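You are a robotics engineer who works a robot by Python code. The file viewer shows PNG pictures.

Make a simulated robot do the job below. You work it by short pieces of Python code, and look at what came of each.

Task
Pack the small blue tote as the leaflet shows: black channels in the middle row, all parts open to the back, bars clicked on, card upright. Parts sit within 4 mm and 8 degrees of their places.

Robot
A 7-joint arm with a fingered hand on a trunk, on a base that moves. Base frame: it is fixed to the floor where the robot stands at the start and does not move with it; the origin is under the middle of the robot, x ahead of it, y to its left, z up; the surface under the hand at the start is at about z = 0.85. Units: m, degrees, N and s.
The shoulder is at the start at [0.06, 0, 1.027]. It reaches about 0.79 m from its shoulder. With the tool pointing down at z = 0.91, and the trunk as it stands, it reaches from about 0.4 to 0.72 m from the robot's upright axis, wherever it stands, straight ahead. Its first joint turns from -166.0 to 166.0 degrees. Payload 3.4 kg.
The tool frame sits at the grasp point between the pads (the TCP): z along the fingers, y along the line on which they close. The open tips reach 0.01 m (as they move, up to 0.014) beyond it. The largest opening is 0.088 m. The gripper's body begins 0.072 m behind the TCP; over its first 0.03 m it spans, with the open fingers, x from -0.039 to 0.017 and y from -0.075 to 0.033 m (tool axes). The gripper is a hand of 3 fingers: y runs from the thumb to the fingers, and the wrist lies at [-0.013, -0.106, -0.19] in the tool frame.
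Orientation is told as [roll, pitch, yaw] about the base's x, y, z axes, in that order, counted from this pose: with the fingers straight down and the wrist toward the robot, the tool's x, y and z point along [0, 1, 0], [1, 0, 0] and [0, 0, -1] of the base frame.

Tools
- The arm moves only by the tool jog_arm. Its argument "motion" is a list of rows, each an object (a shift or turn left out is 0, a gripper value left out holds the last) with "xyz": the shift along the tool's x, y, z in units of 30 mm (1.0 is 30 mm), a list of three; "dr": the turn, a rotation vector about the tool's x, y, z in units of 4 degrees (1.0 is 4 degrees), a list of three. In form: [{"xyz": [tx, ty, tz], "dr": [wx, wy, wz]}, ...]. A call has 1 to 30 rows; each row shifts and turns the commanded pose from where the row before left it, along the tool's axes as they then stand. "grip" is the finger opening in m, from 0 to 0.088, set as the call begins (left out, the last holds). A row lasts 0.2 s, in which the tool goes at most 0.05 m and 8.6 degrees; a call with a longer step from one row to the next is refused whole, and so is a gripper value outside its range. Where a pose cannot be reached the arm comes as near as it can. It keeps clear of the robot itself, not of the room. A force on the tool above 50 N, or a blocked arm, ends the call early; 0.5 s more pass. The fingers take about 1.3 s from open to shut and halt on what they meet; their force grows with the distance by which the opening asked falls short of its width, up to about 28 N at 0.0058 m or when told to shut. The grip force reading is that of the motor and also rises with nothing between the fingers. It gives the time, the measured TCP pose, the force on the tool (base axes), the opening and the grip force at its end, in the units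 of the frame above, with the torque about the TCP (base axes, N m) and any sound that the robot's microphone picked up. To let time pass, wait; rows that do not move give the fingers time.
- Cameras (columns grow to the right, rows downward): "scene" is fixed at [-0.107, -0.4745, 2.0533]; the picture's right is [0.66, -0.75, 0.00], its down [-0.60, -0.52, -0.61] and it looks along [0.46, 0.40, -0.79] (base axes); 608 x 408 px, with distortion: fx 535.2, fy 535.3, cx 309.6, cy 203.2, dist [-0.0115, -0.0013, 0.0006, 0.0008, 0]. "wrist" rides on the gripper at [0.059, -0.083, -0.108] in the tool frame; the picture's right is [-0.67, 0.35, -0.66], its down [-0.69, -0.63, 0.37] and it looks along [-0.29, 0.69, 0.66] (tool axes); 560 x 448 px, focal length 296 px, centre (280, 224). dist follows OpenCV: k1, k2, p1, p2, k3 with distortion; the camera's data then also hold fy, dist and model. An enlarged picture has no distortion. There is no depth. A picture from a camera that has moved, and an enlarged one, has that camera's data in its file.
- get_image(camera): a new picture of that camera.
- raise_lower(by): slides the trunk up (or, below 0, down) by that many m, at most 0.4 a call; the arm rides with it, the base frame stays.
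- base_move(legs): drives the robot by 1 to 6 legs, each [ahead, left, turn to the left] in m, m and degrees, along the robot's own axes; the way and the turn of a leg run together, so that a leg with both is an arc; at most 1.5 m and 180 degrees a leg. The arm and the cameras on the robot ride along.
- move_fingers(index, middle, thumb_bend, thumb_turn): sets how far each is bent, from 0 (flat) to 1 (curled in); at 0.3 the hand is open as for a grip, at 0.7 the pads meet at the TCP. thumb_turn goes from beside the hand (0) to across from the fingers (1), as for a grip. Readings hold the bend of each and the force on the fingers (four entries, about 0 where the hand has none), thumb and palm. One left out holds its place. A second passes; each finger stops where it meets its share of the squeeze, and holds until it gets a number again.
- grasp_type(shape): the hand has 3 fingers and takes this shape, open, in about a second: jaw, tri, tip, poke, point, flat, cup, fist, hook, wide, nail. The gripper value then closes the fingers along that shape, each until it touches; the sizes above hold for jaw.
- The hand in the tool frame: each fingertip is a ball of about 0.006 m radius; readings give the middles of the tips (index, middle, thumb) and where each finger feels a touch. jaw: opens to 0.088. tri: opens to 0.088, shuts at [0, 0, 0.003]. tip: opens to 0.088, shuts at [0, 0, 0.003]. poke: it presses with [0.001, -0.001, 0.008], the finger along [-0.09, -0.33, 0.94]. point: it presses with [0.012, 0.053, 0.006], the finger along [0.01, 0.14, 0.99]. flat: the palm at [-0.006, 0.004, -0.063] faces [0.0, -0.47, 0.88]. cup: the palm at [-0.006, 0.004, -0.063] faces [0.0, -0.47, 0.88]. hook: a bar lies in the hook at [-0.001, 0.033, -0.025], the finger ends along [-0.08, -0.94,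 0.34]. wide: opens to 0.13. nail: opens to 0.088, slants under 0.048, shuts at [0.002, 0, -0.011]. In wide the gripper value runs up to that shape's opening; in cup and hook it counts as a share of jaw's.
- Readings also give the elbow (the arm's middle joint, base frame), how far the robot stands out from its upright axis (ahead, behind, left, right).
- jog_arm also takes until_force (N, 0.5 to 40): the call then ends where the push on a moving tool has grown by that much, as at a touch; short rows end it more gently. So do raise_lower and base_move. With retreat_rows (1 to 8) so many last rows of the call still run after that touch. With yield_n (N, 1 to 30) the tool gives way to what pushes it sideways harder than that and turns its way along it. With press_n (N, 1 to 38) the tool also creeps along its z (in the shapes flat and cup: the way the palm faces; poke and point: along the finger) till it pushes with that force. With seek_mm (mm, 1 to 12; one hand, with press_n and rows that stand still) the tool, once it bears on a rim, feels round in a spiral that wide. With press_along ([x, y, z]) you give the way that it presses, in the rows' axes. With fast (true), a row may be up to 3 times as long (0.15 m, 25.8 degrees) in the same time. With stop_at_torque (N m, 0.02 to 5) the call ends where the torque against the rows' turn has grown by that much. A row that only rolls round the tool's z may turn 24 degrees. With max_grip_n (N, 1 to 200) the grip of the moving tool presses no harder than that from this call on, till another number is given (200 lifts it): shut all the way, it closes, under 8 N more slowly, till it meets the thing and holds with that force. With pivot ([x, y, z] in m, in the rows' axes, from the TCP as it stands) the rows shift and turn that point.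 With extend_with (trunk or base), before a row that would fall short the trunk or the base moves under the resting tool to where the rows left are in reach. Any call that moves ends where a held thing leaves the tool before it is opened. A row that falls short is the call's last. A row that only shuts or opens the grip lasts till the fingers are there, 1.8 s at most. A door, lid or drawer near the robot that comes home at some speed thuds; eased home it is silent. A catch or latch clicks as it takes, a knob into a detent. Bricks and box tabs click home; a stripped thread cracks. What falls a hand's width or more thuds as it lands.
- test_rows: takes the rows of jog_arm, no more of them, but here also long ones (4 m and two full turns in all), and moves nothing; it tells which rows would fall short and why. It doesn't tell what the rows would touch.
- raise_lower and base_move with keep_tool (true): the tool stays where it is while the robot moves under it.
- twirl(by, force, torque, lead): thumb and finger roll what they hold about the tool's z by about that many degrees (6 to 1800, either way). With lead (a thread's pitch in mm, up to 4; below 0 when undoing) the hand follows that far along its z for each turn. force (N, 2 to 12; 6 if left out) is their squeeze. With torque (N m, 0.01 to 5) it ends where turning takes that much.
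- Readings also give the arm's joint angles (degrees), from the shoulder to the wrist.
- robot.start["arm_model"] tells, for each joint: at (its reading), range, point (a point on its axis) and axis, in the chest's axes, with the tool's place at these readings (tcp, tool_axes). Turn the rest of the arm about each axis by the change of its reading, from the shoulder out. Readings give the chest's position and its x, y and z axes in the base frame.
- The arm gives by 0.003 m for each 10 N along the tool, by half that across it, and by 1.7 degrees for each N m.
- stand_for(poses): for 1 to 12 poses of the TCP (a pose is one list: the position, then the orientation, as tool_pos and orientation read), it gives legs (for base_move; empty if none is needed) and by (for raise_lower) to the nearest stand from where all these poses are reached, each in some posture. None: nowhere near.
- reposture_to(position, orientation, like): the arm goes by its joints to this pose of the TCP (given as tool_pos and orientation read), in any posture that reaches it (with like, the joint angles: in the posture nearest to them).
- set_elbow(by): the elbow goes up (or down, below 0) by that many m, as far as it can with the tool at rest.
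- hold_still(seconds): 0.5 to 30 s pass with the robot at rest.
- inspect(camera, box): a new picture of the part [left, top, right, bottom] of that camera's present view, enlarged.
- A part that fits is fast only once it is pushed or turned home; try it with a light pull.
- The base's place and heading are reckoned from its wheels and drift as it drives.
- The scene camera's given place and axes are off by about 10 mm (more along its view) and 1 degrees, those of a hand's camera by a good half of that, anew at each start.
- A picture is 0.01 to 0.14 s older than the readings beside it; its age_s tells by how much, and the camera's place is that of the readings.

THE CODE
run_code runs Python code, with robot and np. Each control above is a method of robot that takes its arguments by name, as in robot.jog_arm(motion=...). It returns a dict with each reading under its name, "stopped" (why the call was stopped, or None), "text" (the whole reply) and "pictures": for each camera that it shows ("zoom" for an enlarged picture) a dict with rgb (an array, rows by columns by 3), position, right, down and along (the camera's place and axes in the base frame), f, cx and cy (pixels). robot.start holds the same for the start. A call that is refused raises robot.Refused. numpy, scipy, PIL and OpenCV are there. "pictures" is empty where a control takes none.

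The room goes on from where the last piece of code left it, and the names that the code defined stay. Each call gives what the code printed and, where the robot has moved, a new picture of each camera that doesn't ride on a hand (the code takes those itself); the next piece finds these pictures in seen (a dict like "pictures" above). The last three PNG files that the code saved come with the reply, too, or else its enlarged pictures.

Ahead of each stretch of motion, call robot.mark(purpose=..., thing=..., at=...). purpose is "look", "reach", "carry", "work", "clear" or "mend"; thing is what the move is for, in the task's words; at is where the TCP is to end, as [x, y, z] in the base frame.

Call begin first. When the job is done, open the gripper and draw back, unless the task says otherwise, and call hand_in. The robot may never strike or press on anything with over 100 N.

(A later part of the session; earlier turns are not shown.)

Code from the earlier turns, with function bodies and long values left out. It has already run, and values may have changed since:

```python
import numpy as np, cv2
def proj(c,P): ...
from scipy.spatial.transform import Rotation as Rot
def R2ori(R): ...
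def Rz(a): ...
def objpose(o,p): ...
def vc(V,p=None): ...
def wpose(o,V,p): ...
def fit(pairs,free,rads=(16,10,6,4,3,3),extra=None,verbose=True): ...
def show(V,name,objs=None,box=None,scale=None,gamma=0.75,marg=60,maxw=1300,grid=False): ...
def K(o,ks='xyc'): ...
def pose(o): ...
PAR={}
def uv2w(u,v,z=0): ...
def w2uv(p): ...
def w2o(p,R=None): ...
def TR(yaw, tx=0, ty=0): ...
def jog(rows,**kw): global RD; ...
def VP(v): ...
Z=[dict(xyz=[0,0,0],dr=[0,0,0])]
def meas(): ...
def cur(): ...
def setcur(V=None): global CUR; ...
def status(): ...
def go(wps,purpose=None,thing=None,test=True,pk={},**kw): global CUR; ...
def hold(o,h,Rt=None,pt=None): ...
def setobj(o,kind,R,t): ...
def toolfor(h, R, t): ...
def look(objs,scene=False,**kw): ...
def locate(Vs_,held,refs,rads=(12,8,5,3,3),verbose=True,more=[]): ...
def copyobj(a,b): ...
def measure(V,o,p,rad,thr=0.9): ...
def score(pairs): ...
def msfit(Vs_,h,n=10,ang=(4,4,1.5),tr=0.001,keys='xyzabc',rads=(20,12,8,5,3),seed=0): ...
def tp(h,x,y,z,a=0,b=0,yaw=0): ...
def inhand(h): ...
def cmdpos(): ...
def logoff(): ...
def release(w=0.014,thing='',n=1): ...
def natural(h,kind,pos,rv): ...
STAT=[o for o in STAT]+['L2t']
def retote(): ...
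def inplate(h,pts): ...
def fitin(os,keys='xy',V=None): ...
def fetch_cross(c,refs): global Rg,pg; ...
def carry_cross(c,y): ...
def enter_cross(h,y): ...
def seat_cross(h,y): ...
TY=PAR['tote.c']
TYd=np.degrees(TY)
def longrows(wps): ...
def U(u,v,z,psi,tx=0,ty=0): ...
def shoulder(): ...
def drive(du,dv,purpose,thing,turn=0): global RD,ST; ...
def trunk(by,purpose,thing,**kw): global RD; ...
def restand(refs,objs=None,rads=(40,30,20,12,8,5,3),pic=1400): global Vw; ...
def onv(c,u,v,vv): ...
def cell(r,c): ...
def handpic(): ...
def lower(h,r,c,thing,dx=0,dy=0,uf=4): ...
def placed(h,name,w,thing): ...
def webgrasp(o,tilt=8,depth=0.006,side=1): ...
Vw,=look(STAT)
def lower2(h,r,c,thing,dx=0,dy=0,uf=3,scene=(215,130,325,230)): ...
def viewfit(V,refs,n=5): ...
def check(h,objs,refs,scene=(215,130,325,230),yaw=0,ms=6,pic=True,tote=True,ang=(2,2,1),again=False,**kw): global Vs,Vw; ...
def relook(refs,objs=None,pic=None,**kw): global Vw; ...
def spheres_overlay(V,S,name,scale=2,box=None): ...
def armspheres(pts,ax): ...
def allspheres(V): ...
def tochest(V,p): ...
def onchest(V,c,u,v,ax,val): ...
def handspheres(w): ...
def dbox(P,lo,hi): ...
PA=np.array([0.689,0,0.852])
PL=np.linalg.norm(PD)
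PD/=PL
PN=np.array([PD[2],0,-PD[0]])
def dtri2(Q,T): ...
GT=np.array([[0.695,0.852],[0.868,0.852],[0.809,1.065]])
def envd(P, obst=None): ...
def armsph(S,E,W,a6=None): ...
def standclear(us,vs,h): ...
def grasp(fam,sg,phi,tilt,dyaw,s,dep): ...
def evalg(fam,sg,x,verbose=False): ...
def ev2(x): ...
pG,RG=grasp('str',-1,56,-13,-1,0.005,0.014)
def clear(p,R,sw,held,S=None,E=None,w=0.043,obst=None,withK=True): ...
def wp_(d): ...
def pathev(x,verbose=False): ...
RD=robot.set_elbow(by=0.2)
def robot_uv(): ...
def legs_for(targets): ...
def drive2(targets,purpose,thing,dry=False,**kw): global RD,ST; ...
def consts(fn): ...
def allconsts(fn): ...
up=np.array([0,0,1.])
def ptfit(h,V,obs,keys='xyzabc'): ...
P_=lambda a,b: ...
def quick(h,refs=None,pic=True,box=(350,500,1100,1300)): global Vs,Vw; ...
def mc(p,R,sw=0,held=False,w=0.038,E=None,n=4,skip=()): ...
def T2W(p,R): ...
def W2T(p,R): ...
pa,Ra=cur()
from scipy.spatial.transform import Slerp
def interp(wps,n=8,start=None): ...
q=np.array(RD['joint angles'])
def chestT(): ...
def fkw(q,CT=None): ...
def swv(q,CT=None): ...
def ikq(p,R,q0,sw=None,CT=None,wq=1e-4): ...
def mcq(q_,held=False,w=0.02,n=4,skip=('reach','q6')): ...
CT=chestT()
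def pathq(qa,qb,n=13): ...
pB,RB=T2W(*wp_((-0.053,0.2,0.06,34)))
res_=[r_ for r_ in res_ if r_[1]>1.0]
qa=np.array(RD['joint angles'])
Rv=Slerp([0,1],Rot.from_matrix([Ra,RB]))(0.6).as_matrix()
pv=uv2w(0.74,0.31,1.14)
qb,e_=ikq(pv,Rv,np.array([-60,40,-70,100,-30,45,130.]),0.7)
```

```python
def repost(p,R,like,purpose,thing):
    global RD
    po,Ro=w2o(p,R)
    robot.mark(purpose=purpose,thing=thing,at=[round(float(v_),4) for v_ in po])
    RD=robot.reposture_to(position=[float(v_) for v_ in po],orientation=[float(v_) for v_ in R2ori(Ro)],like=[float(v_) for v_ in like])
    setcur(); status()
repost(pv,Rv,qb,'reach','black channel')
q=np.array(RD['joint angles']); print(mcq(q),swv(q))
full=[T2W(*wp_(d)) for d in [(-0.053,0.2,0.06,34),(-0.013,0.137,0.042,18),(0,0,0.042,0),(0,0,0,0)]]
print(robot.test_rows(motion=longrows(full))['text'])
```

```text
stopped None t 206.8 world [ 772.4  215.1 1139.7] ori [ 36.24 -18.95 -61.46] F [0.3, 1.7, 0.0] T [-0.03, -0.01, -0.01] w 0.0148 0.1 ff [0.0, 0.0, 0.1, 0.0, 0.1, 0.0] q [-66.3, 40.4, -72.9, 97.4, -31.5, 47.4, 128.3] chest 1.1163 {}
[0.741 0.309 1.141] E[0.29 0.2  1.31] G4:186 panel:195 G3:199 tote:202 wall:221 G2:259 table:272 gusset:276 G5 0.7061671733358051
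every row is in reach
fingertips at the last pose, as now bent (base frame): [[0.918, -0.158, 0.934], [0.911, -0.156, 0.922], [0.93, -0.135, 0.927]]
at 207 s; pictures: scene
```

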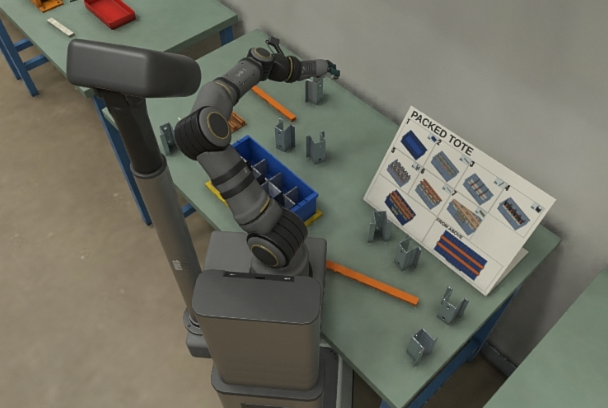

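```python
w1=[T2W(*wp_(d)) for d in [(-0.06,0.21,0.07,36),(-0.02,0.15,0.045,21)]]
for p_,R_ in interp(w1,3):
    pt_,Rt_=W2T(p_,R_); print(pt_.round(3),mc(pt_,Rt_,0.8,skip=('reach','q6')))
go(w1,'reach','black channel',pk=dict(v=0.035,w=6,acc=0.01,rnd=0.04,vend=0.004),grip=0.075)
q=np.array(RD['joint angles']); print(mcq(q,w=0.038),swv(q))
Vw,Vs=look(STAT)
show(Vw,'a1.png',box=(0,0,1680,1344),maxw=1300)
```

```text
[0.785 0.266 1.093] panel:120 G4:139 wall:175 G3:177 tote:184 gusset:204 table:221 G2:226 G5
[0.83  0.224 1.046] panel:68 G4:125 wall:135 tote:148 gusset:152 G3:154 table:176 G2:225 G5:
[0.875 0.181 0.999] panel:50 G4:84 wall:96 gusset:114 G3:125 table:133 tote:138 G5:238 G2:23
[0.889 0.161 0.991] panel:40 G4:79 wall:86 gusset:98 table:125 G3:125 tote:139 G2:228 G5:233
[0.902 0.141 0.982] panel:37 G4:73 wall:75 gusset:84 table:116 G3:128 tote:138 G2:217 G5:230
[0.915 0.121 0.974] panel:42 wall:58 G4:72 gusset:72 table:108 tote:136 G3:137 G2:209 G5:229
stopped None t 210.7 world [924.    8.6 974. ] ori [  56.6    -7.33 -104.6 ] F [0.1, 0.6, -0.5] T [-0.02, -0.01, 0.03] w 0.0748 0.0 ff [0.0, 0.0, 0.0, 0.0, 0.1, 0.0] q [-19.4, 80.3, -64.6, 69.0, -8.3, 46.9, 160.2] chest 1.1164 {}
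  rows 14 miss [ 0.75  0.99 -0.06] [-0.08  0.11  0.05]
[0.917 0.122 0.973] E[0.47 0.24 1.15] panel:45 wall:56 G4:71 gusset:74 table:107 tote:116 G3:136 G2:205 G5:230 1.114215167523504
Traceback (most recent call last):
  File "code121", line 6, in <module>
    Vw,Vs=look(STAT)
    ^^^^^
ValueError: not enough values to unpack (expected 2, got 1)
at 211 s; pictures: scene, 1940_zoom.png, 1941_zoom.png, 1942_zoom.png
```

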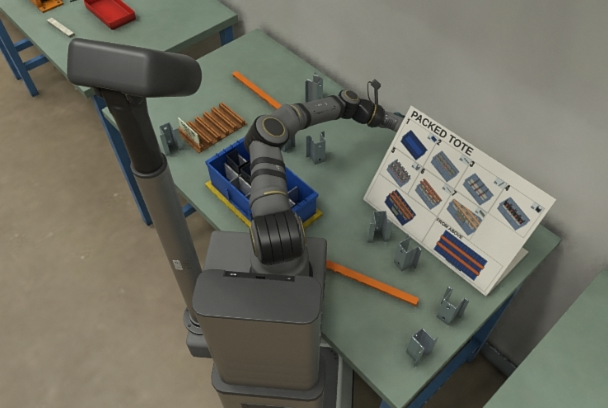

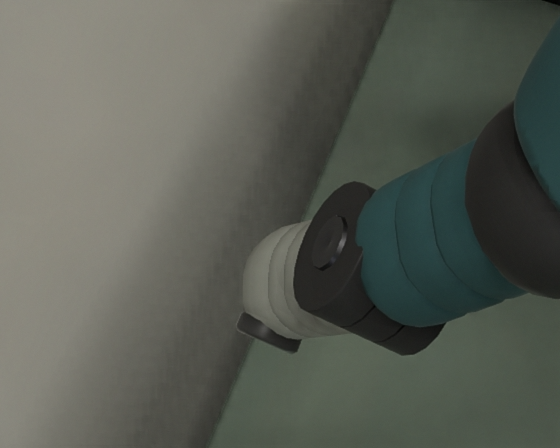

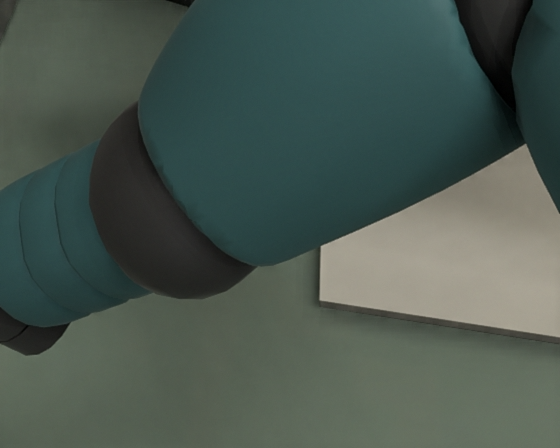

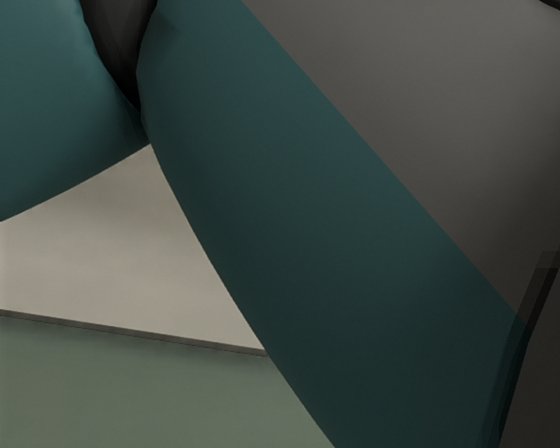

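```python
Vw=look(STAT)[0]
show(Vw,'a1.png',box=(0,0,1680,1344),maxw=1300,gamma=0.6)
```

```text
at 211 s; pictures: a1.png
```

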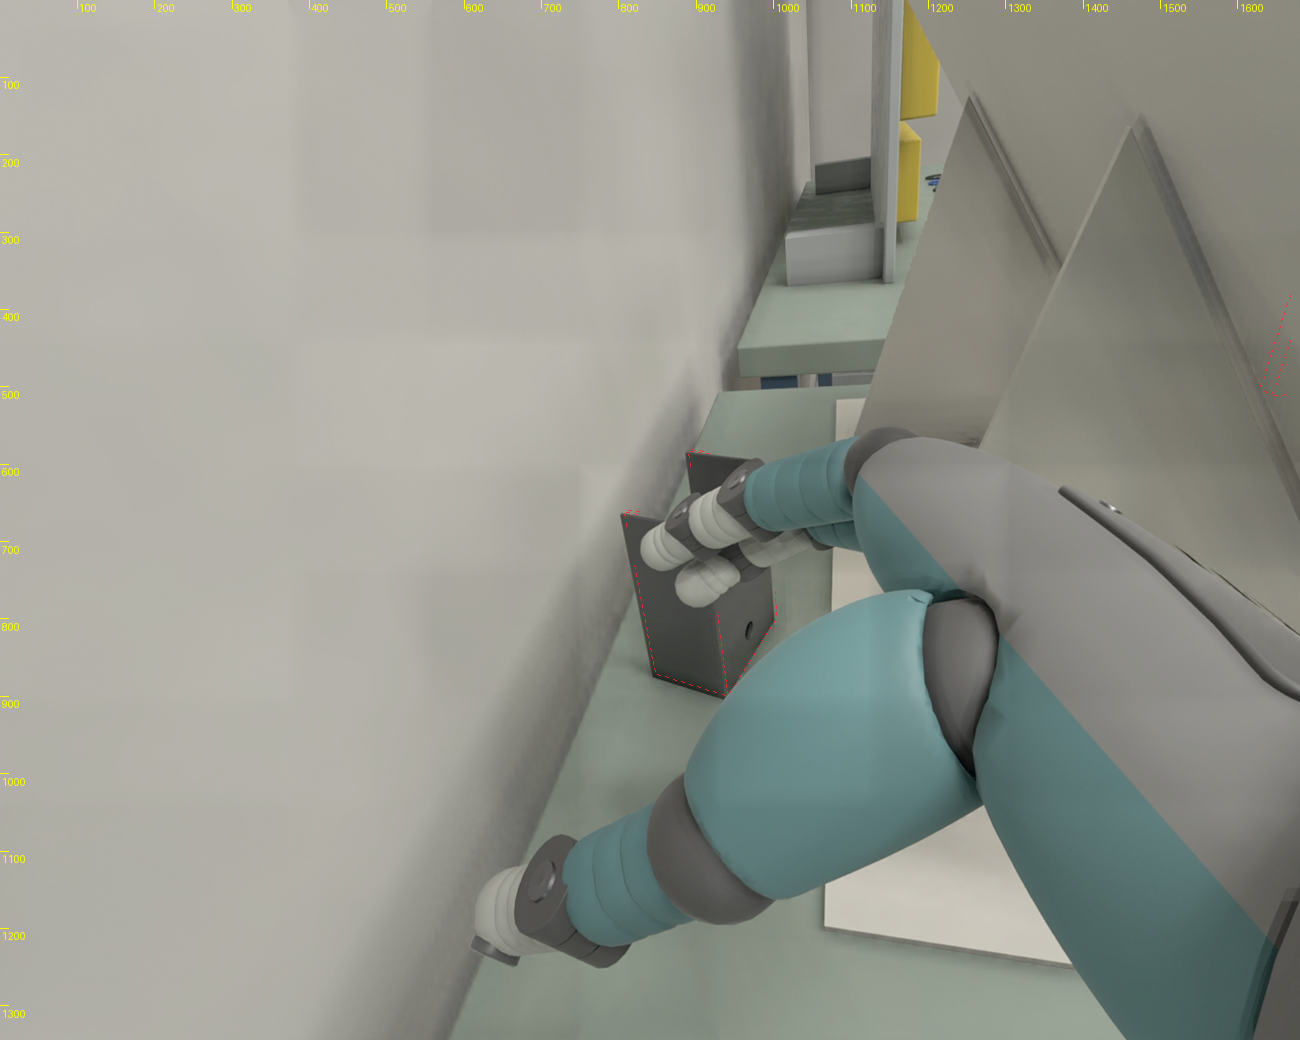

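```python
old=pose('K4').copy(); RK0,tK0=objpose('K4',PAR)
fit([(Vw,'K4')],K('K4'),rads=(10,6,4,3,3),verbose=False); print(old,pose('K4'),score([(Vw,'K4')]))
c=vc(Vw)
print('GT',GT,'PA',PA,PD,PN,PL)
def line3(a,b,n=12): 
    P=np.array([uv2w(*(np.array(a)+(np.array(b)-np.array(a))*t_)) for t_ in np.linspace(0,1,n)])
    P=P[(P-np.array(c['position']))@np.array(c['along'])>0.01]
    return proj(c,P)[:,:2]
from PIL import Image,ImageDraw
im=Image.fromarray((255*(c['rgb']/255.)**0.6).astype(np.uint8)); d_=ImageDraw.Draw(im)
L3=[((0.987,-0.358,0.8502),(0.987,0.2,0.8502)),((0.877,-0.324,0.8532),(0.877,0.097,0.8532)),((0.877,0.097,0.8532),(0.689,0.097,0.8532))]
for i in range(3): L3.append(((GT[i][0],0.012,GT[i][1]),(GT[(i+1)%3][0],0.012,GT[(i+1)%3][1])))
for a,b in L3:
    for p_ in line3(a,b,40): d_.ellipse([p_[0]-2,p_[1]-2,p_[0]+2,p_[1]+2],fill=(255,0,0))
im.resize((1260,1008)).save('a2.png')
show(Vw,'a1.png',objs=['K4'],box=(720,520,1120,960),maxw=800,gamma=0.6)
```

```text
[ 920.95 -142.81    0.      0.      0.    -23.83] [ 922.38 -140.73    0.      0.      0.    -23.63] (np.float64(43.74496148709795), 49)
GT [[0.695 0.852]
 [0.868 0.852]
 [0.809 1.065]] PA [0.689 0.    0.852] [0.4808 0.     0.8768] [ 0.8768  0.     -0.4808] 0.3005203820042827
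at 211 s; pictures: a2.png, a1.png
```

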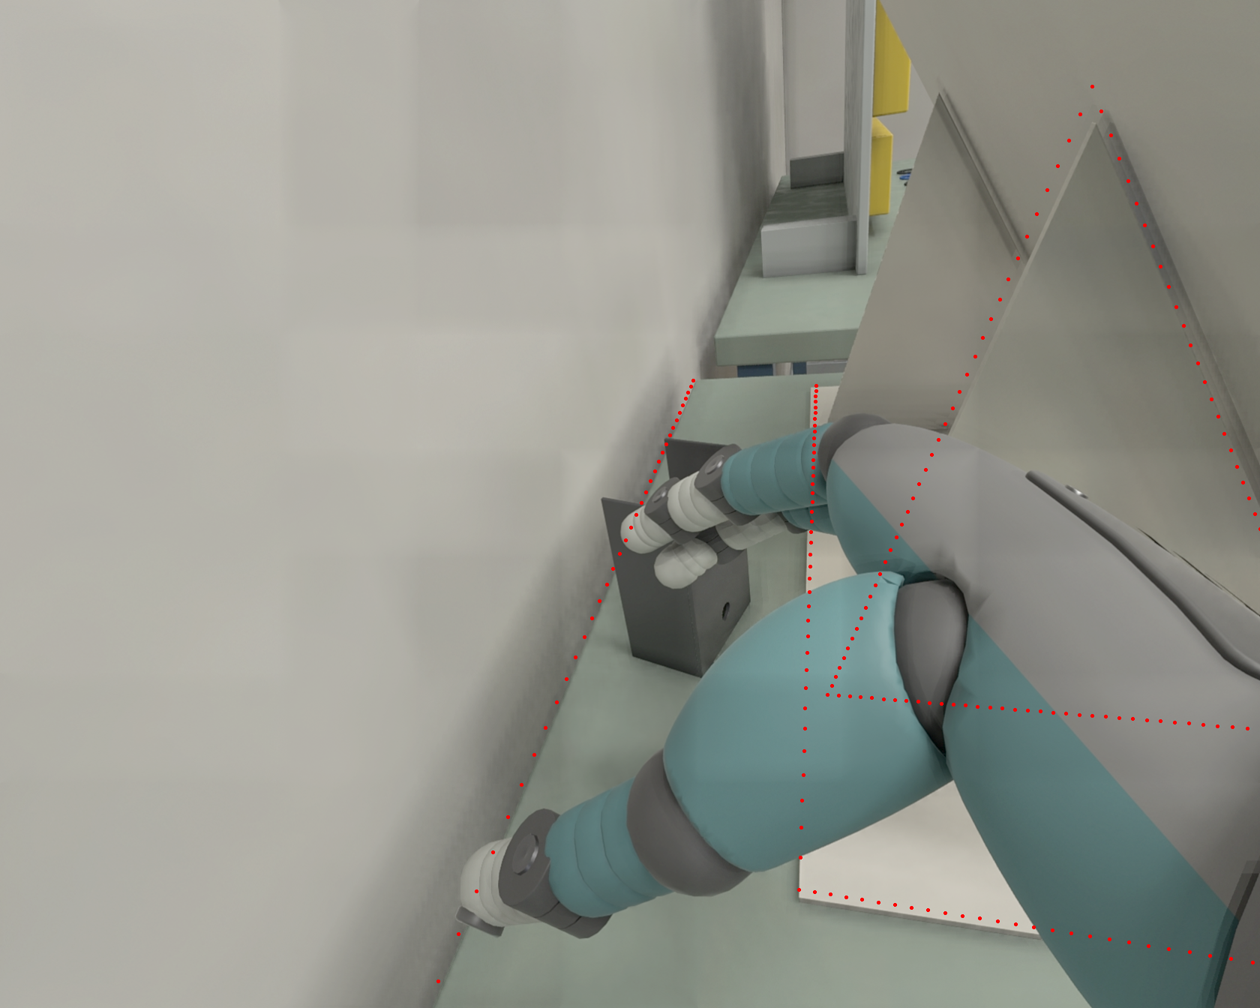

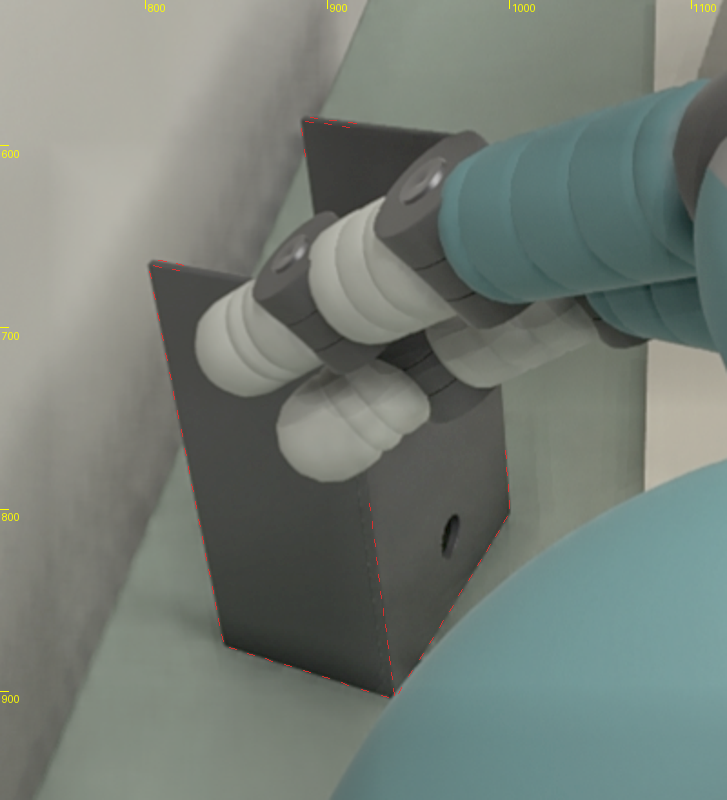

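```python
RK1,tK1=objpose('K4',PAR)
pGw,RGw=T2W(pG,RG)
dR=RK1@RK0.T; pGw=tK1+dR@(pGw-tK0); RGw=dR@RGw
pG,RG=W2T(pGw,RGw); print(pG,R2ori(RG))
hs=handspheres(0.0435); print(type(hs),len(hs),hs[0] if isinstance(hs,list) else np.shape(hs[0]))
print(RD['fingertips'])
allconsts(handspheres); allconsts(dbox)
print('TCP in part',RK1.T@(pGw-tK1),(RK1.T@RGw).round(3))
```

```text
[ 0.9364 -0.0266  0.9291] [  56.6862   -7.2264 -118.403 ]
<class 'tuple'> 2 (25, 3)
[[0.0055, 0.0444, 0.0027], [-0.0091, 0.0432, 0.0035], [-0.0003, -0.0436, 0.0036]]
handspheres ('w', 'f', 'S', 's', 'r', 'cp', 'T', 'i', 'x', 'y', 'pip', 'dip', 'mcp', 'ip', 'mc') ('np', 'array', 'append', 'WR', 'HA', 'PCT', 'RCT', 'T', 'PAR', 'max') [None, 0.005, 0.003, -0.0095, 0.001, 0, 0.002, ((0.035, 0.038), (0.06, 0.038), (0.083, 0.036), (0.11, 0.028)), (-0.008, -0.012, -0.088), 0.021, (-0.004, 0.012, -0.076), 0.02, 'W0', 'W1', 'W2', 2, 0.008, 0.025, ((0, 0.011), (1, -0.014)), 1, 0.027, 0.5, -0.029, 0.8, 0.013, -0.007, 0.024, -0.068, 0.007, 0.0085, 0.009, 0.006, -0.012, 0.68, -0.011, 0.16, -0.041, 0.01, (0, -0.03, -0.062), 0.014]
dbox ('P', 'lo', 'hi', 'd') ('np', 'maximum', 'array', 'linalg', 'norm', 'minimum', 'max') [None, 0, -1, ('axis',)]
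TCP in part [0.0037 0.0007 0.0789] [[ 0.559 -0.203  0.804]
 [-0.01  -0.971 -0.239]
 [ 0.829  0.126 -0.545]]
at 211 s; pictures: none, as the robot has not moved
```

```python
def partd(P,o,kind='chan'):
    R_,t_=objpose(o,PAR); Q=(P-t_)@R_
    if kind=='chan':
        D_,W_,H_,t=PAR['kD'],PAR['kW'],PAR['kH'],PAR['kt']
        B=[((-D_/2,-W_/2,0),(-D_/2+t,W_/2,H_)),((-D_/2,-W_/2,0),(D_/2,-W_/2+t,H_)),((-D_/2,W_/2-t,0),(D_/2,W_/2,H_))]
    else:
        D_,W_,F_,H_,t=PAR['hD'],PAR['hW'],PAR['hF'],PAR['hH'],PAR['ht']
        B=[((-D_/2,-W_/2,0),(-D_/2+t,W_/2,H_)),((-D_/2,-W_/2,0),(D_/2,-W_/2+t,H_)),((-D_/2,W_/2-t,0),(D_/2,W_/2,H_)),((D_/2-t,W_/2-t,0),(D_/2,F_/2,H_)),((D_/2-t,-F_/2,0),(D_/2,-W_/2+t,H_))]
    return np.min([dbox(Q,lo,hi) for lo,hi in B],axis=0)
def handd(p,R,w,o,kind='chan'):
    C_,r_=handspheres(w); d=partd(p+C_@R.T,o,kind)-r_; i=d.argmin(); return round(d[i]*1000,1),i,C_[i].round(3)
w2=[T2W(*wp_(d)) for d in [(0,0,0.040,0),(0,0,0,0)]]
q_=np.array(RD['joint angles'])
for p_,R_ in interp(w2,6):
    q_,e_=ikq(p_,R_,q_,1.15)
    print(mcq(q_,w=0.0437,n=3),handd(p_,R_,0.0437,'K4'),q_.round(0))
```

```text
[0.919 0.097 0.973] E[0.48 0.23 1.14] panel:41 wall:51 gusset:53 G4:79 table:106 tote:116 G3 (np.float64(50.5), np.int64(23), array([-0.01 ,  0.045,  0.003])) [-17.  82. -66.  68.  -5.  48. 159.]
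[0.922 0.072 0.972] E[0.49 0.22 1.14] panel:37 gusset:40 wall:45 G4:89 table:106 tote:117 G3 (np.float64(32.9), np.int64(23), array([-0.01 ,  0.045,  0.003])) [-14.  82. -66.  66.  -5.  50. 159.]
[0.926 0.047 0.972] E[0.5  0.21 1.14] panel:27 gusset:32 wall:39 G4:102 table:105 tote:116 G (np.float64(24.6), np.int64(23), array([-0.01 ,  0.045,  0.003])) [-10.  83. -66.  63.  -5.  53. 159.]
[0.929 0.023 0.971] E[0.52 0.2  1.13] panel:23 gusset:25 wall:33 table:104 tote:112 G4:116 G (np.float64(21.5), np.int64(23), array([-0.01 ,  0.045,  0.003])) [ -6.  83. -66.  60.  -4.  55. 160.]
[ 0.933 -0.002  0.97 ] E[0.53 0.18 1.13] panel:20 gusset:22 wall:27 table:103 tote:108 G4:126 G (np.float64(20.3), np.int64(23), array([-0.01 ,  0.045,  0.003])) [ -2.  84. -65.  56.  -4.  58. 160.]
[ 0.936 -0.027  0.969] E[0.54 0.16 1.12] panel:21 wall:21 gusset:27 table:102 tote:103 G4:138 G (np.float64(20.0), np.int64(24), array([ 0.   , -0.045,  0.002])) [  3.  86. -65.  51.  -4.  62. 160.]
[ 0.936 -0.027  0.962] E[0.54 0.16 1.12] wall:21 panel:23 gusset:25 table:96 tote:99 G4:134 G5: (np.float64(14.7), np.int64(24), array([ 0.   , -0.045,  0.002])) [  3.  86. -65.  50.  -4.  62. 161.]
[ 0.936 -0.027  0.956] E[0.54 0.16 1.12] wall:21 panel:23 gusset:24 table:89 tote:95 G4:130 G5: (np.float64(10.5), np.int64(24), array([ 0.   , -0.045,  0.002])) [  4.  87. -65.  49.  -4.  62. 161.]
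[ 0.936 -0.027  0.949] E[0.55 0.16 1.11] wall:21 gusset:22 panel:22 table:82 tote:91 G4:127 G5: (np.float64(8.0), np.int64(24), array([ 0.   , -0.045,  0.002])) [  4.  88. -64.  49.  -4.  62. 162.]
[ 0.936 -0.027  0.942] E[0.55 0.16 1.11] gusset:20 wall:21 panel:21 table:76 tote:88 G4:123 G5: (np.float64(7.0), np.int64(18), array([ 0.   , -0.042, -0.011])) [  4.  89. -64.  48.  -4.  62. 162.]
[ 0.936 -0.027  0.936] E[0.55 0.16 1.1 ] gusset:19 panel:21 wall:21 table:69 tote:84 G4:120 G5: (np.float64(6.7), np.int64(18), array([ 0.   , -0.042, -0.011])) [  5.  89. -64.  47.  -4.  62. 163.]
[ 0.936 -0.027  0.929] E[0.55 0.15 1.1 ] gusset:17 panel:21 wall:21 table:62 tote:80 G4:116 G5: (np.float64(6.7), np.int64(18), array([ 0.   , -0.042, -0.011])) [  5.  90. -64.  46.  -4.  62. 164.]
at 211 s; pictures: none, as the robot has not moved
```

```python
go([T2W(*wp_((0,0,0.036,0)))],'reach','black channel',pk=dict(v=0.018,w=3,acc=0.006,vend=0.003))
q=np.array(RD['joint angles']); print(mcq(q,w=0.0437),swv(q))
Vw=look(STAT)[0]
fit([(Vw,'K4')],K('K4'),rads=(10,6,4,3,3),verbose=False); print(pose('K4'),score([(Vw,'K4')]))
show(Vw,'a1.png',box=(300,200,1680,1344),maxw=1000,gamma=0.6)
```

```text
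stopped None t 213.4 world [ 925.7 -138.1  965.3] ori [  56.56   -7.37 -125.64] F [0.2, -0.5, 0.2] T [0.01, -0.01, 0.0] w 0.0748 0.1 ff [0.0, 0.0, 0.0, 0.0, 0.1, 0.1] q [3.7, 86.1, -64.5, 48.8, -4.7, 63.0, 160.4] chest 1.1164 {}
  rows 12 miss [-0.37  3.43  0.25] [-0.04  0.18 -0.19]
[ 0.937 -0.022  0.965] E[0.54 0.16 1.12] wall:21 panel:26 gusset:26 table:98 tote:99 G4:134 G5:170 G3:218 G6:244  1.1393692582689345
[ 922.36 -140.22    0.      0.      0.    -23.52] (np.float64(35.07618409676942), 49)
at 213 s; pictures: scene, a1.png
```

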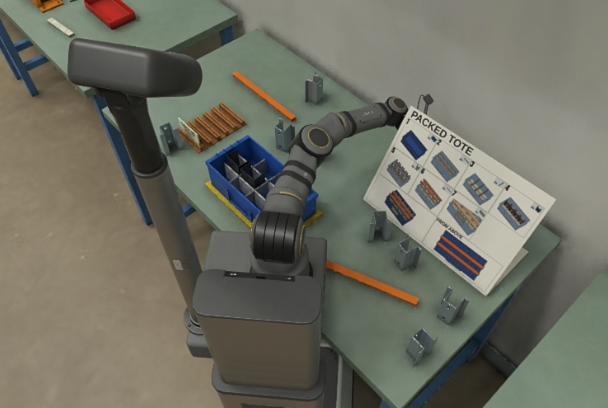

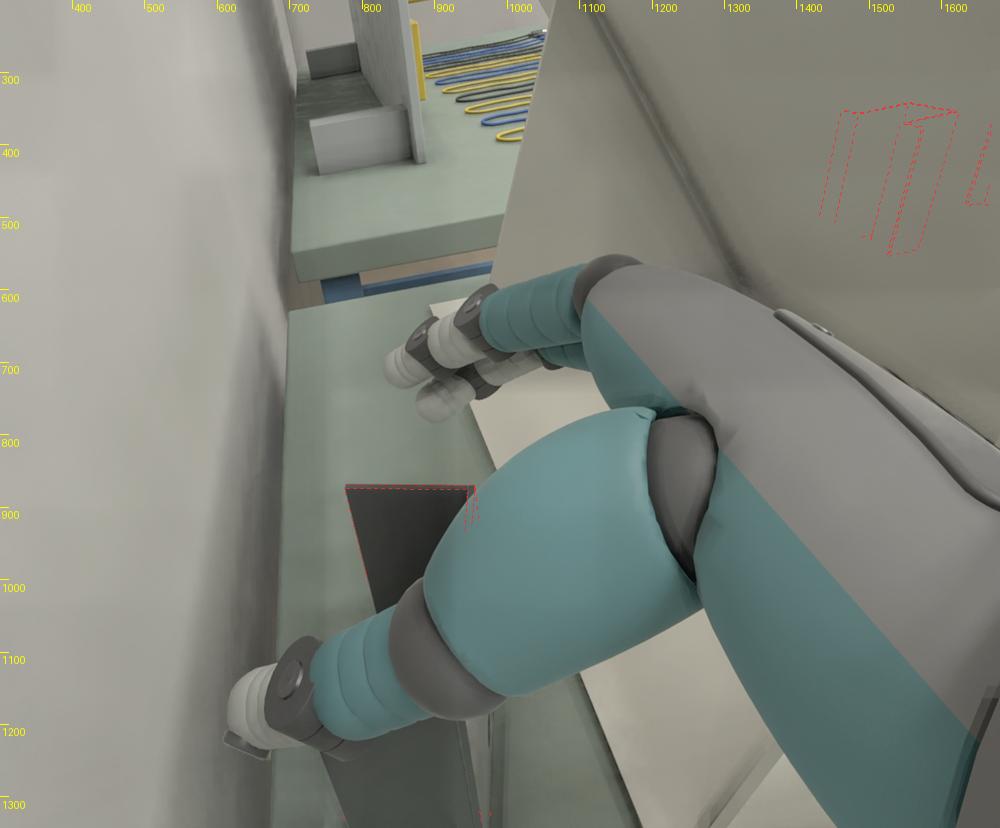

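```python
print(cur()[0],meas()[0],pGw)
go([(pGw+0.022*up,RGw),(pGw,RGw)],'reach','black channel',pk=dict(v=0.006,w=2,acc=0.004,rnd=0.004,vend=0.003),until_force=4)
q=np.array(RD['joint angles']); print(mcq(q,w=0.0437),swv(q))
Vw=look(STAT)[0]
viewfit(Vw,['K4']); print([round(PAR[k]*1000,1) for k in VP(Vw['id'])],score([(Vw,'K4')]))
show(Vw,'a1.png',box=(300,200,1680,1344),maxw=1000,gamma=0.6)
```

```text
[ 0.9257 -0.1381  0.9653] [ 0.9257 -0.1381  0.9653] [ 0.9261 -0.1416  0.9291]
stopped None t 215.5 world [ 925.9 -143.7  929.9] ori [  56.77   -7.01 -125.3 ] F [0.4, -0.5, 0.2] T [-0.02, 0.02, 0.0] w 0.0748 0.0 ff [0.1, 0.0, 0.1, 0.1, 0.1, 0.1] q [5.5, 90.4, -63.7, 46.3, -4.2, 61.6, 163.6] chest 1.1164 {}
  rows 8 miss [-0.2  -2.11  0.85] [ 0.13 -0.19  0.18]
[ 0.938 -0.028  0.929] E[0.55 0.15 1.1 ] gusset:19 panel:19 wall:19 table:62 tote:79 G4:118 G5:148 G3:210 G6:229  1.1531583067849378
[0.4, 0.2, -0.5, 0.4, -0.7, 0.3] (np.float64(83.49035155519127), 116)
at 215 s; pictures: scene, a1.png
```

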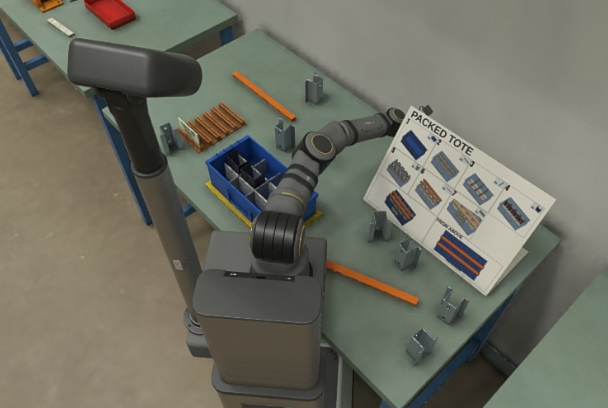

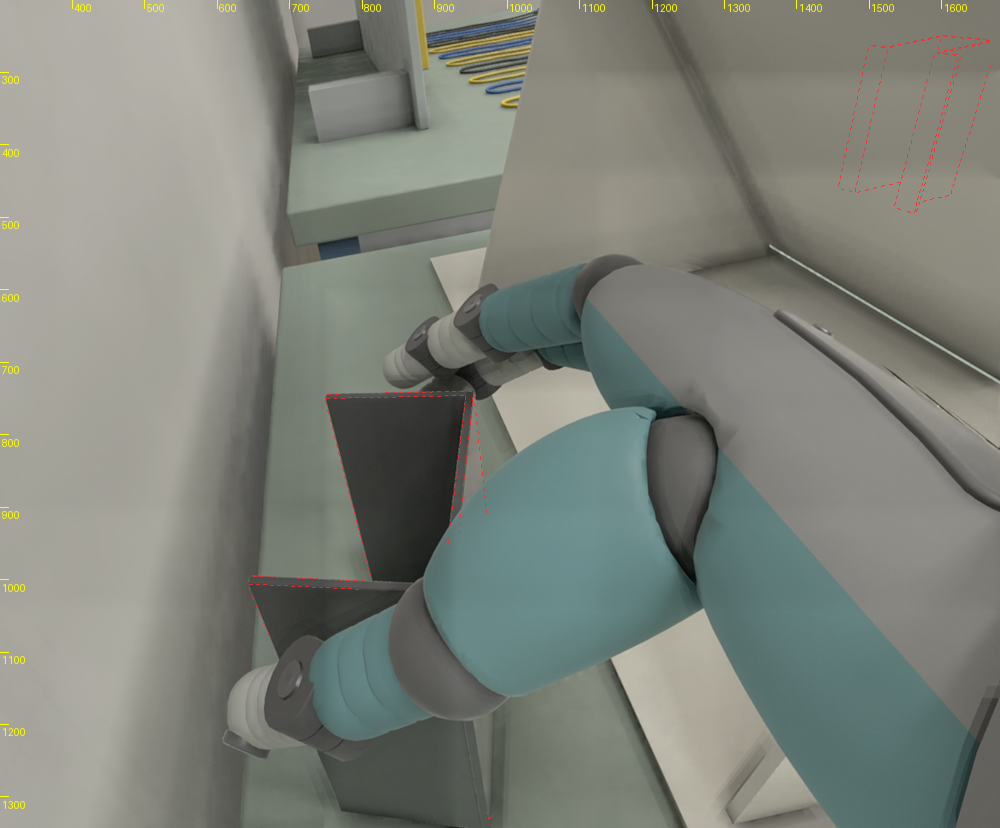

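```python
def mk(purpose,thing,p=None):
    p=cur()[0] if p is None else p
    po=w2o(p); po=po[0] if isinstance(po,tuple) else po
    robot.mark(purpose=purpose,thing=thing,at=[round(float(v_),4) for v_ in po])
mk('reach','black channel')
jog(Z,grip=0.0,max_grip_n=18)
hold('K4','K4h'); STAT.remove('K4')
Vw=look(STAT+['K4h'])[0]
print(inhand('K4h'))
fit([(Vw,'K4h')],K('K4h','xyzabc'),rads=(12,8,5,3,3),verbose=False); print(inhand('K4h'),score([(Vw,'K4h')]))
R_,t_=wpose('K4h',Vw,PAR); print(t_,Rot.from_matrix(R_).as_euler('ZYX',degrees=True))
show(Vw,'a1.png',objs=['K4h'],box=(300,400,1400,1344),maxw=1000,gamma=0.6)
```

```text
stopped None t 216.9 world [ 926.  -143.2  929.8] ori [  56.75   -6.95 -125.23] F [-0.3, -0.1, 0.3] T [0.06, -0.01, 0.01] w 0.0541 18.4 ff [9.9, 4.5, 0.0, 0.0, 14.7, 0.1] q [5.5, 90.4, -63.7, 46.3, -4.2, 61.5, 163.6] chest 1.1164 {'mean force': [0.22, 0.02, -0.08], 'touch': [[0.0051, 0.0288, 0.0029], [-0.009, 0.0288, 0.0023], [-0.0004, -0.0311, 0.0025]]}
(array([-68.51, -10.01,  38.83]), array([ 53.92, -34.61, -88.93]))
(array([-68.4 ,  -9.63,  38.73]), array([ 53.33, -35.24, -87.81])) (np.float64(85.29887273620257), 114)
[ 0.9219 -0.1402  0.8508] [-24.7779   0.1036  -0.0794]
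at 217 s; pictures: scene, a1.png
```

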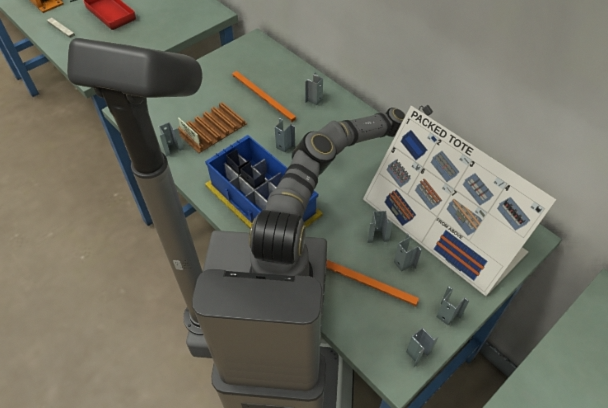

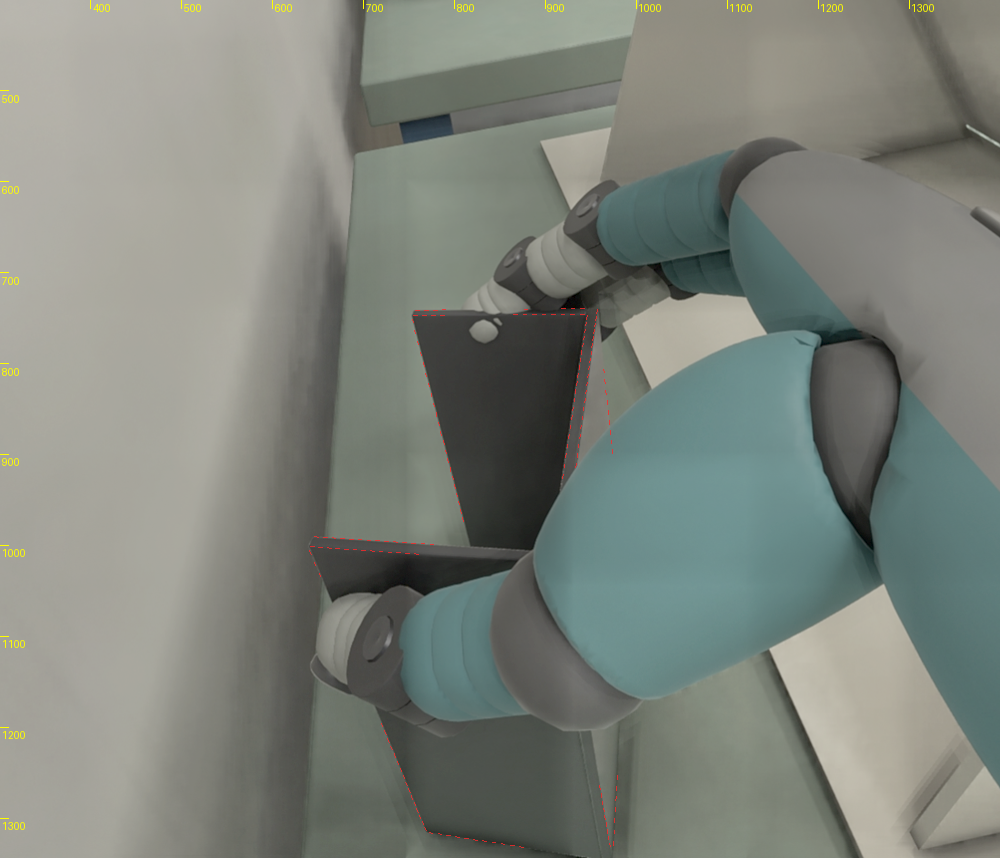

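```python
Rh,th=objpose('K4h',PAR)   # part in tool
def tool_for_part(u_,v_,yaw,dz=0,h='K4h'):
    return toolfor(h,Rz(TY+np.radians(yaw)),uv2w(u_,v_,PAR['ztab']+dz))
print(tool_for_part(*w2uv(t_)[:2],-24.78-TYd)[0],cur()[0])
def cmin(p_,R_,sw,held,w):
    c=clear(*W2T(p_,R_),sw,held,S=shoulder(),w=w); k=min((k for k in c if k not in('q6','table','K-table')),key=lambda k:c[k]); return c[k],k
out=[]
for u_ in (0.76,0.78,0.80,0.82,0.84):
  for v_ in (0.17,0.19,0.21,0.23):
    for yaw in (25,35,45,55,65):
        p_,R_=tool_for_part(u_,v_,yaw)
        a,ka=cmin(p_,R_,0.9,True,0.0437)
        Rw=TR(TYd+yaw,-8); pw=uv2w(u_-0.018*np.cos(np.radians(yaw)),v_-0.018*np.sin(np.radians(yaw)),0.934)
        b,kb=cmin(pw,Rw,0.4,False,0.02)
        out.append((min(a,b),u_,v_,yaw,round(a*1000),ka,round(b*1000),kb))
out.sort(key=lambda r_:-r_[0])
for r_ in out[:14]: print(r_[1:])
print('--')
for r_ in [r_ for r_ in out if r_[1]<=0.78][:6]: print(r_[1:])
x,y=cell(1,1)
pp,Rp=tp('K3h',x,y,0.005); ph,Rp=tp('K3h',x,y,0.108)
for P_ in (pp,ph):
    for sw in (0,0.5,1.0):
        q_,e_=ikq(P_,Rp,np.array([-90,30,-40,130,-30,45,115.]),sw); print(q_.round(0),round(e_,4),np.linalg.norm(fkw(q_)[2][5]-fkw(q_)[2][1]).round(3))
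```

```text
[ 0.9259 -0.1432  0.9293] [ 0.9262 -0.1435  0.9294]
(0.8, 0.19, 25, 32, 'tote', 37, 'panel')
(0.8, 0.23, 45, 31, 'tote', 39, 'panel')
(0.82, 0.23, 45, 30, 'G4', 29, 'panel')
(0.82, 0.21, 35, 29, 'G4', 28, 'panel')
(0.82, 0.19, 25, 27, 'G4', 28, 'panel')
(0.8, 0.21, 35, 27, 'tote', 39, 'panel')
(0.8, 0.19, 35, 29, 'tote', 25, 'panel')
(0.8, 0.23, 55, 29, 'tote', 25, 'panel')
(0.8, 0.21, 45, 34, 'tote', 25, 'panel')
(0.8, 0.17, 25, 25, 'panel', 23, 'panel')
(0.78, 0.21, 45, 22, 'tote', 39, 'panel')
(0.78, 0.23, 45, 20, 'tote', 51, 'panel')
(0.8, 0.23, 35, 20, 'G4', 54, 'panel')
(0.78, 0.19, 45, 20, 'tote', 26, 'panel')
--
(0.78, 0.21, 45, 22, 'tote', 39, 'panel')
(0.78, 0.23, 45, 20, 'tote', 51, 'panel')
(0.78, 0.19, 45, 20, 'tote', 26, 'panel')
(0.78, 0.17, 25, 18, 'tote', 36, 'panel')
(0.78, 0.19, 25, 18, 'tote', 49, 'panel')
(0.78, 0.23, 65, 18, 'tote', 22, 'panel')
[-48.   7.  -0. 147. -65.  54. 144.] 0.0019 0.233
[-124.   30.  -77.  147.  -35.   35.  121.] 0.0018 0.233
[-131.   58.  -84.  147.   19.   31.   75.] 0.0017 0.233
[-48. -14.   0. 143. -53.  68. 120.] 0.0 0.25
[ 19. -31.  59. 143. -27.  51.  97.] 0.0 0.25
[ 37. -57.  69. 143.   9.  47.  65.] 0.0 0.25
at 217 s; pictures: none, as the robot has not moved
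```

```python
pa,Ra=cur()
w3=[(pa+0.028*up,Ra),T2W(*wp_((-0.011,0.137,0.032,18))),T2W(*wp_((-0.06,0.205,0.032,32))),tool_for_part(0.80,0.195,26,0.02)]
q_=np.array(RD['joint angles'])
for p_,R_ in interp(w3,4):
    q_,e_=ikq(p_,R_,q_,1.1)
    print(mcq(q_,held=True,w=0.0355,n=3,skip=('reach','q6','table','K-table')),q_.round(0),round(e_,3))
print(robot.test_rows(motion=longrows(w3+[tool_for_part(0.80,0.195,26,0.0)]))['text'])
```

```text
[ 0.937 -0.028  0.936] E[0.55 0.16 1.11] panel:19 gusset:19 wall:25 K-wall:27 K-gusset:53 tote: [  5.  88. -61.  48.  -8.  61. 164.] 0.0
[ 0.937 -0.028  0.943] E[0.55 0.16 1.11] panel:19 gusset:21 wall:25 K-wall:27 K-gusset:54 tote: [  5.  87. -62.  49.  -7.  61. 164.] 0.0
[ 0.937 -0.028  0.95 ] E[0.55 0.16 1.12] panel:20 gusset:23 wall:25 K-wall:27 K-gusset:56 tote: [  4.  86. -62.  50.  -7.  61. 163.] 0.0
[ 0.937 -0.028  0.957] E[0.55 0.16 1.12] panel:21 gusset:24 wall:25 K-wall:27 K-gusset:58 tote: [  4.  85. -62.  51.  -7.  61. 162.] 0.0
[0.934 0.006 0.958] E[0.53 0.18 1.13] gusset:22 panel:26 wall:30 K-wall:32 K-gusset:49 tote: [ -2.  84. -62.  56.  -8.  57. 162.] 0.0
[0.931 0.041 0.959] E[0.51 0.2  1.13] gusset:33 panel:34 wall:35 K-wall:37 K-gusset:40 G4:10 [ -7.  83. -63.  59.  -8.  55. 162.] 0.0
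[0.928 0.076 0.96 ] E[0.5  0.21 1.13] wall:41 K-wall:42 gusset:47 panel:47 K-gusset:54 G4:82 [-11.  83. -63.  62.  -9.  53. 162.] 0.0
[0.925 0.11  0.961] E[0.49 0.22 1.14] K-wall:46 wall:46 panel:54 G4:69 gusset:69 K-gusset:79 [-15.  82. -63.  63.  -9.  51. 162.] 0.0
[0.913 0.127 0.961] E[0.47 0.24 1.14] panel:49 K-wall:56 G4:58 wall:61 gusset:76 K-gusset:89 [-20.  81. -63.  70. -10.  46. 162.] 0.0
[0.901 0.144 0.961] E[0.45 0.25 1.15] panel:47 G4:51 K-wall:67 wall:75 gusset:86 K-gusset:10 [-25.  80. -64.  75. -11.  42. 163.] 0.0
[0.889 0.161 0.961] E[0.43 0.26 1.15] G4:49 panel:50 K-wall:77 wall:87 gusset:99 G3:100 tote [-29.  79. -64.  80. -12.  39. 164.] 0.0
[0.876 0.178 0.961] E[0.41 0.26 1.16] G4:49 panel:56 K-wall:88 G3:91 wall:97 tote:97 K-panel [-33.  78. -64.  85. -13.  35. 165.] 0.0
[0.859 0.183 0.958] E[0.39 0.27 1.16] G4:42 panel:53 tote:89 G3:90 K-panel:91 K-wall:105 wal [-38.  77. -64.  92. -15.  31. 167.] 0.0
[0.841 0.187 0.955] E[0.37 0.27 1.17] G4:40 panel:51 tote:79 K-panel:83 G3:90 K-G4:111 gusse [-43.  76. -65.  98. -18.  26. 170.] 0.0
[0.823 0.192 0.952] E[0.35 0.28 1.17] G4:41 panel:48 tote:63 K-panel:77 G3:93 K-G4:95 gusset [-47.  76. -65. 104. -19.  22. 172.] 0.005
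[0.805 0.196 0.95 ] E[0.33 0.28 1.16] G4:44 tote:46 panel:48 K-panel:73 K-G4:79 G3:100 gusse [-52.  76. -67. 109. -18.  18. 172.] 0.014
every row is in reach
fingertips at the last pose, as now bent (base frame): [[0.831, 0.063, 0.935], [0.824, 0.059, 0.923], [0.819, 0.127, 0.923]]
at 217 s; pictures: scene
```

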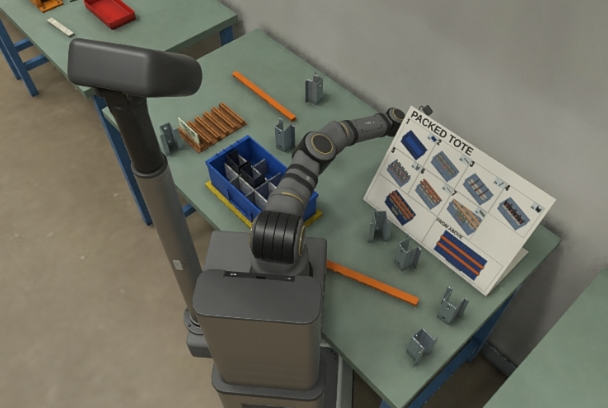

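```python
go(w3,'carry','black channel',pk=dict(v=0.022,w=4,acc=0.006,rnd=0.02,vend=0.003))
q=np.array(RD['joint angles']); print(mcq(q,held=True,w=0.0355),swv(q))
Vw=look(STAT+['K4h'])[0]
print(inhand('K4h'))
msfit([Vw],'K4h',n=6,ang=(3,3,3),quiet=False); print(inhand('K4h'),score([(Vw,'K4h')]))
R_,t_=wpose('K4h',Vw,PAR); print(w2uv(t_),Rot.from_matrix(R_).as_euler('ZYX',degrees=True))
show(Vw,'a1.png',box=(300,200,1680,1344),maxw=1000,gamma=0.6)
```

```text
stopped None t 221.5 world [822.2  96.1 948.1] ori [ 56.73  -7.24 -81.91] F [-0.3, 0.1, -1.8] T [0.01, -0.08, -0.03] w 0.0521 17.8 ff [10.5, 5.3, 0.1, 0.0, 16.1, 0.0] q [-54.5, 83.1, -71.1, 108.4, 5.7, 17.8, 153.0] chest 1.1134 {'touch': [[0.0037, 0.0291, 0.0031], [-0.0088, 0.0282, 0.0031], [0.0002, -0.0307, 0.0028]]}
  rows 20 miss [-0.63  0.41 -1.15] [-0.39  0.05 -0.4 ]
[0.805 0.196 0.948] E[0.32 0.28 1.13] G4:42 tote:45 panel:48 K-panel:73 K-G4:81 table:83 G3:95 gusset:124 K-gu 1.2967330174519238
(array([-68.4 ,  -9.63,  38.73]), array([ 53.33, -35.24, -87.81]))
msfit K4h [(86, 106), (66, 104), (86, 106), (60, 110), (86, 106), (86, 106)]
(array([-66.32,  -9.6 ,  43.91]), array([ 49.52, -33.03, -88.76])) (np.float64(85.76180298887762), 106)
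[0.8046 0.1961 0.868 ] [18.2633 -3.6314 -1.4349]
at 222 s; pictures: scene, a1.png
```

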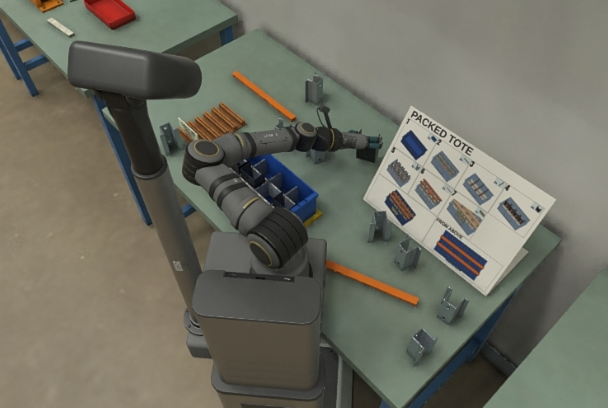

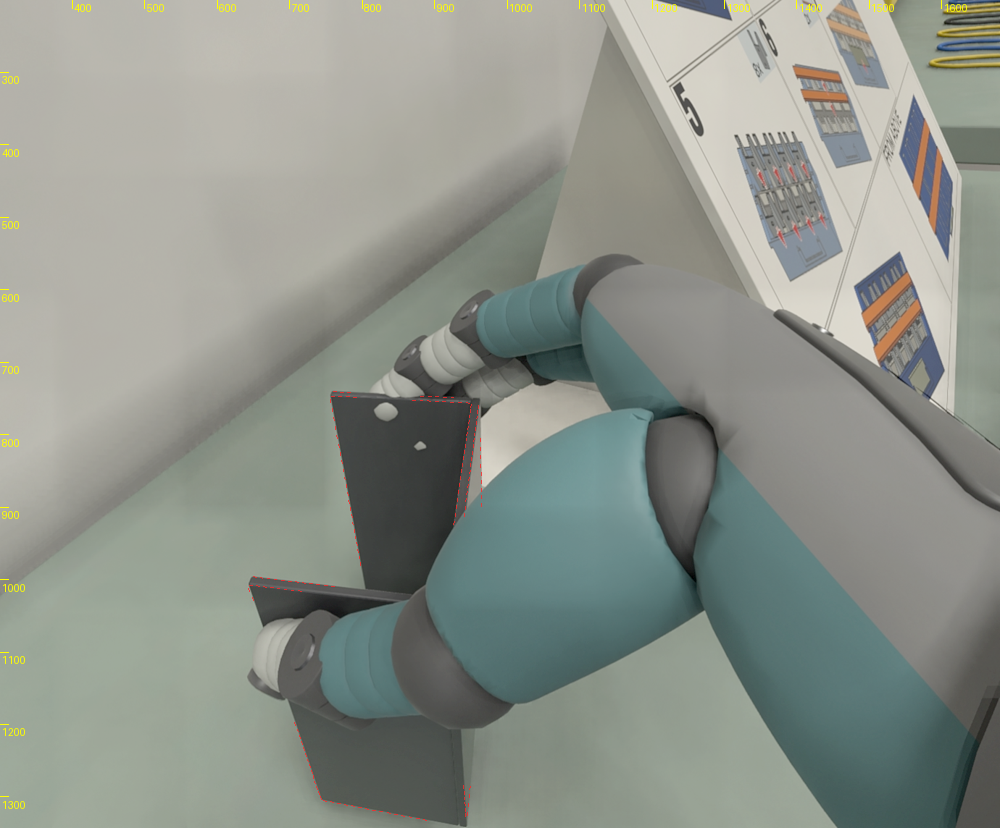

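```python
w4=[tool_for_part(0.802,0.196,25.5,0.008),tool_for_part(0.802,0.196,25.5,-0.003)]
print(mc(*W2T(*w4[1]),1.3,True,0.0355))
go(w4,'carry','black channel',pk=dict(v=0.004,w=1.5,acc=0.003,rnd=0.002,vend=0.002),until_force=3)
Vw=look(STAT+['K4h'])[0]
msfit([Vw],'K4h',n=4,ang=(2,2,2),quiet=False)
R_,t_=wpose('K4h',Vw,PAR); print(w2uv(t_),Rot.from_matrix(R_).as_euler('ZYX',degrees=True))
```

```text
G4:32 tote:44 panel:51 table:62 K-G4:78 K-panel:81 G3:87 gusset:125 K-gu
stopped stopped in row 7: the force on the tool changed by as much as was asked; the commanded pose now lies on the row's line, as far along as the tool got t 223.6 world [825.2  97.7 930. ] ori [ 53.11  -6.24 -80.84] F [0.2, 0.0, 0.0] T [0.02, 0.01, -0.02] w 0.0519 18.2 ff [11.4, 5.8, 0.1, 0.1, 16.6, 0.0] q [-51.7, 81.1, -68.6, 106.5, 5.4, 17.5, 150.2] chest 1.1133 {'touch': [[0.0044, 0.028, 0.0032], [-0.0089, 0.029, 0.0027], [0.0, -0.0307, 0.0035]], 'stopped in row 7': "the force on the tool changed by as much as was asked; the commanded pose now lies on the row's line, as far along as the tool got"}
  rows 7 miss [0.14 1.67 2.83] [ 0.24 -0.2   0.43]
msfit K4h [(89, 109), (89, 109), (89, 109), (89, 109)]
[0.8019 0.1974 0.8502] [18.8866  0.0329 -0.0083]
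at 224 s; pictures: scene, 2074_zoom.png, 2075_zoom.png, 2076_zoom.png
```

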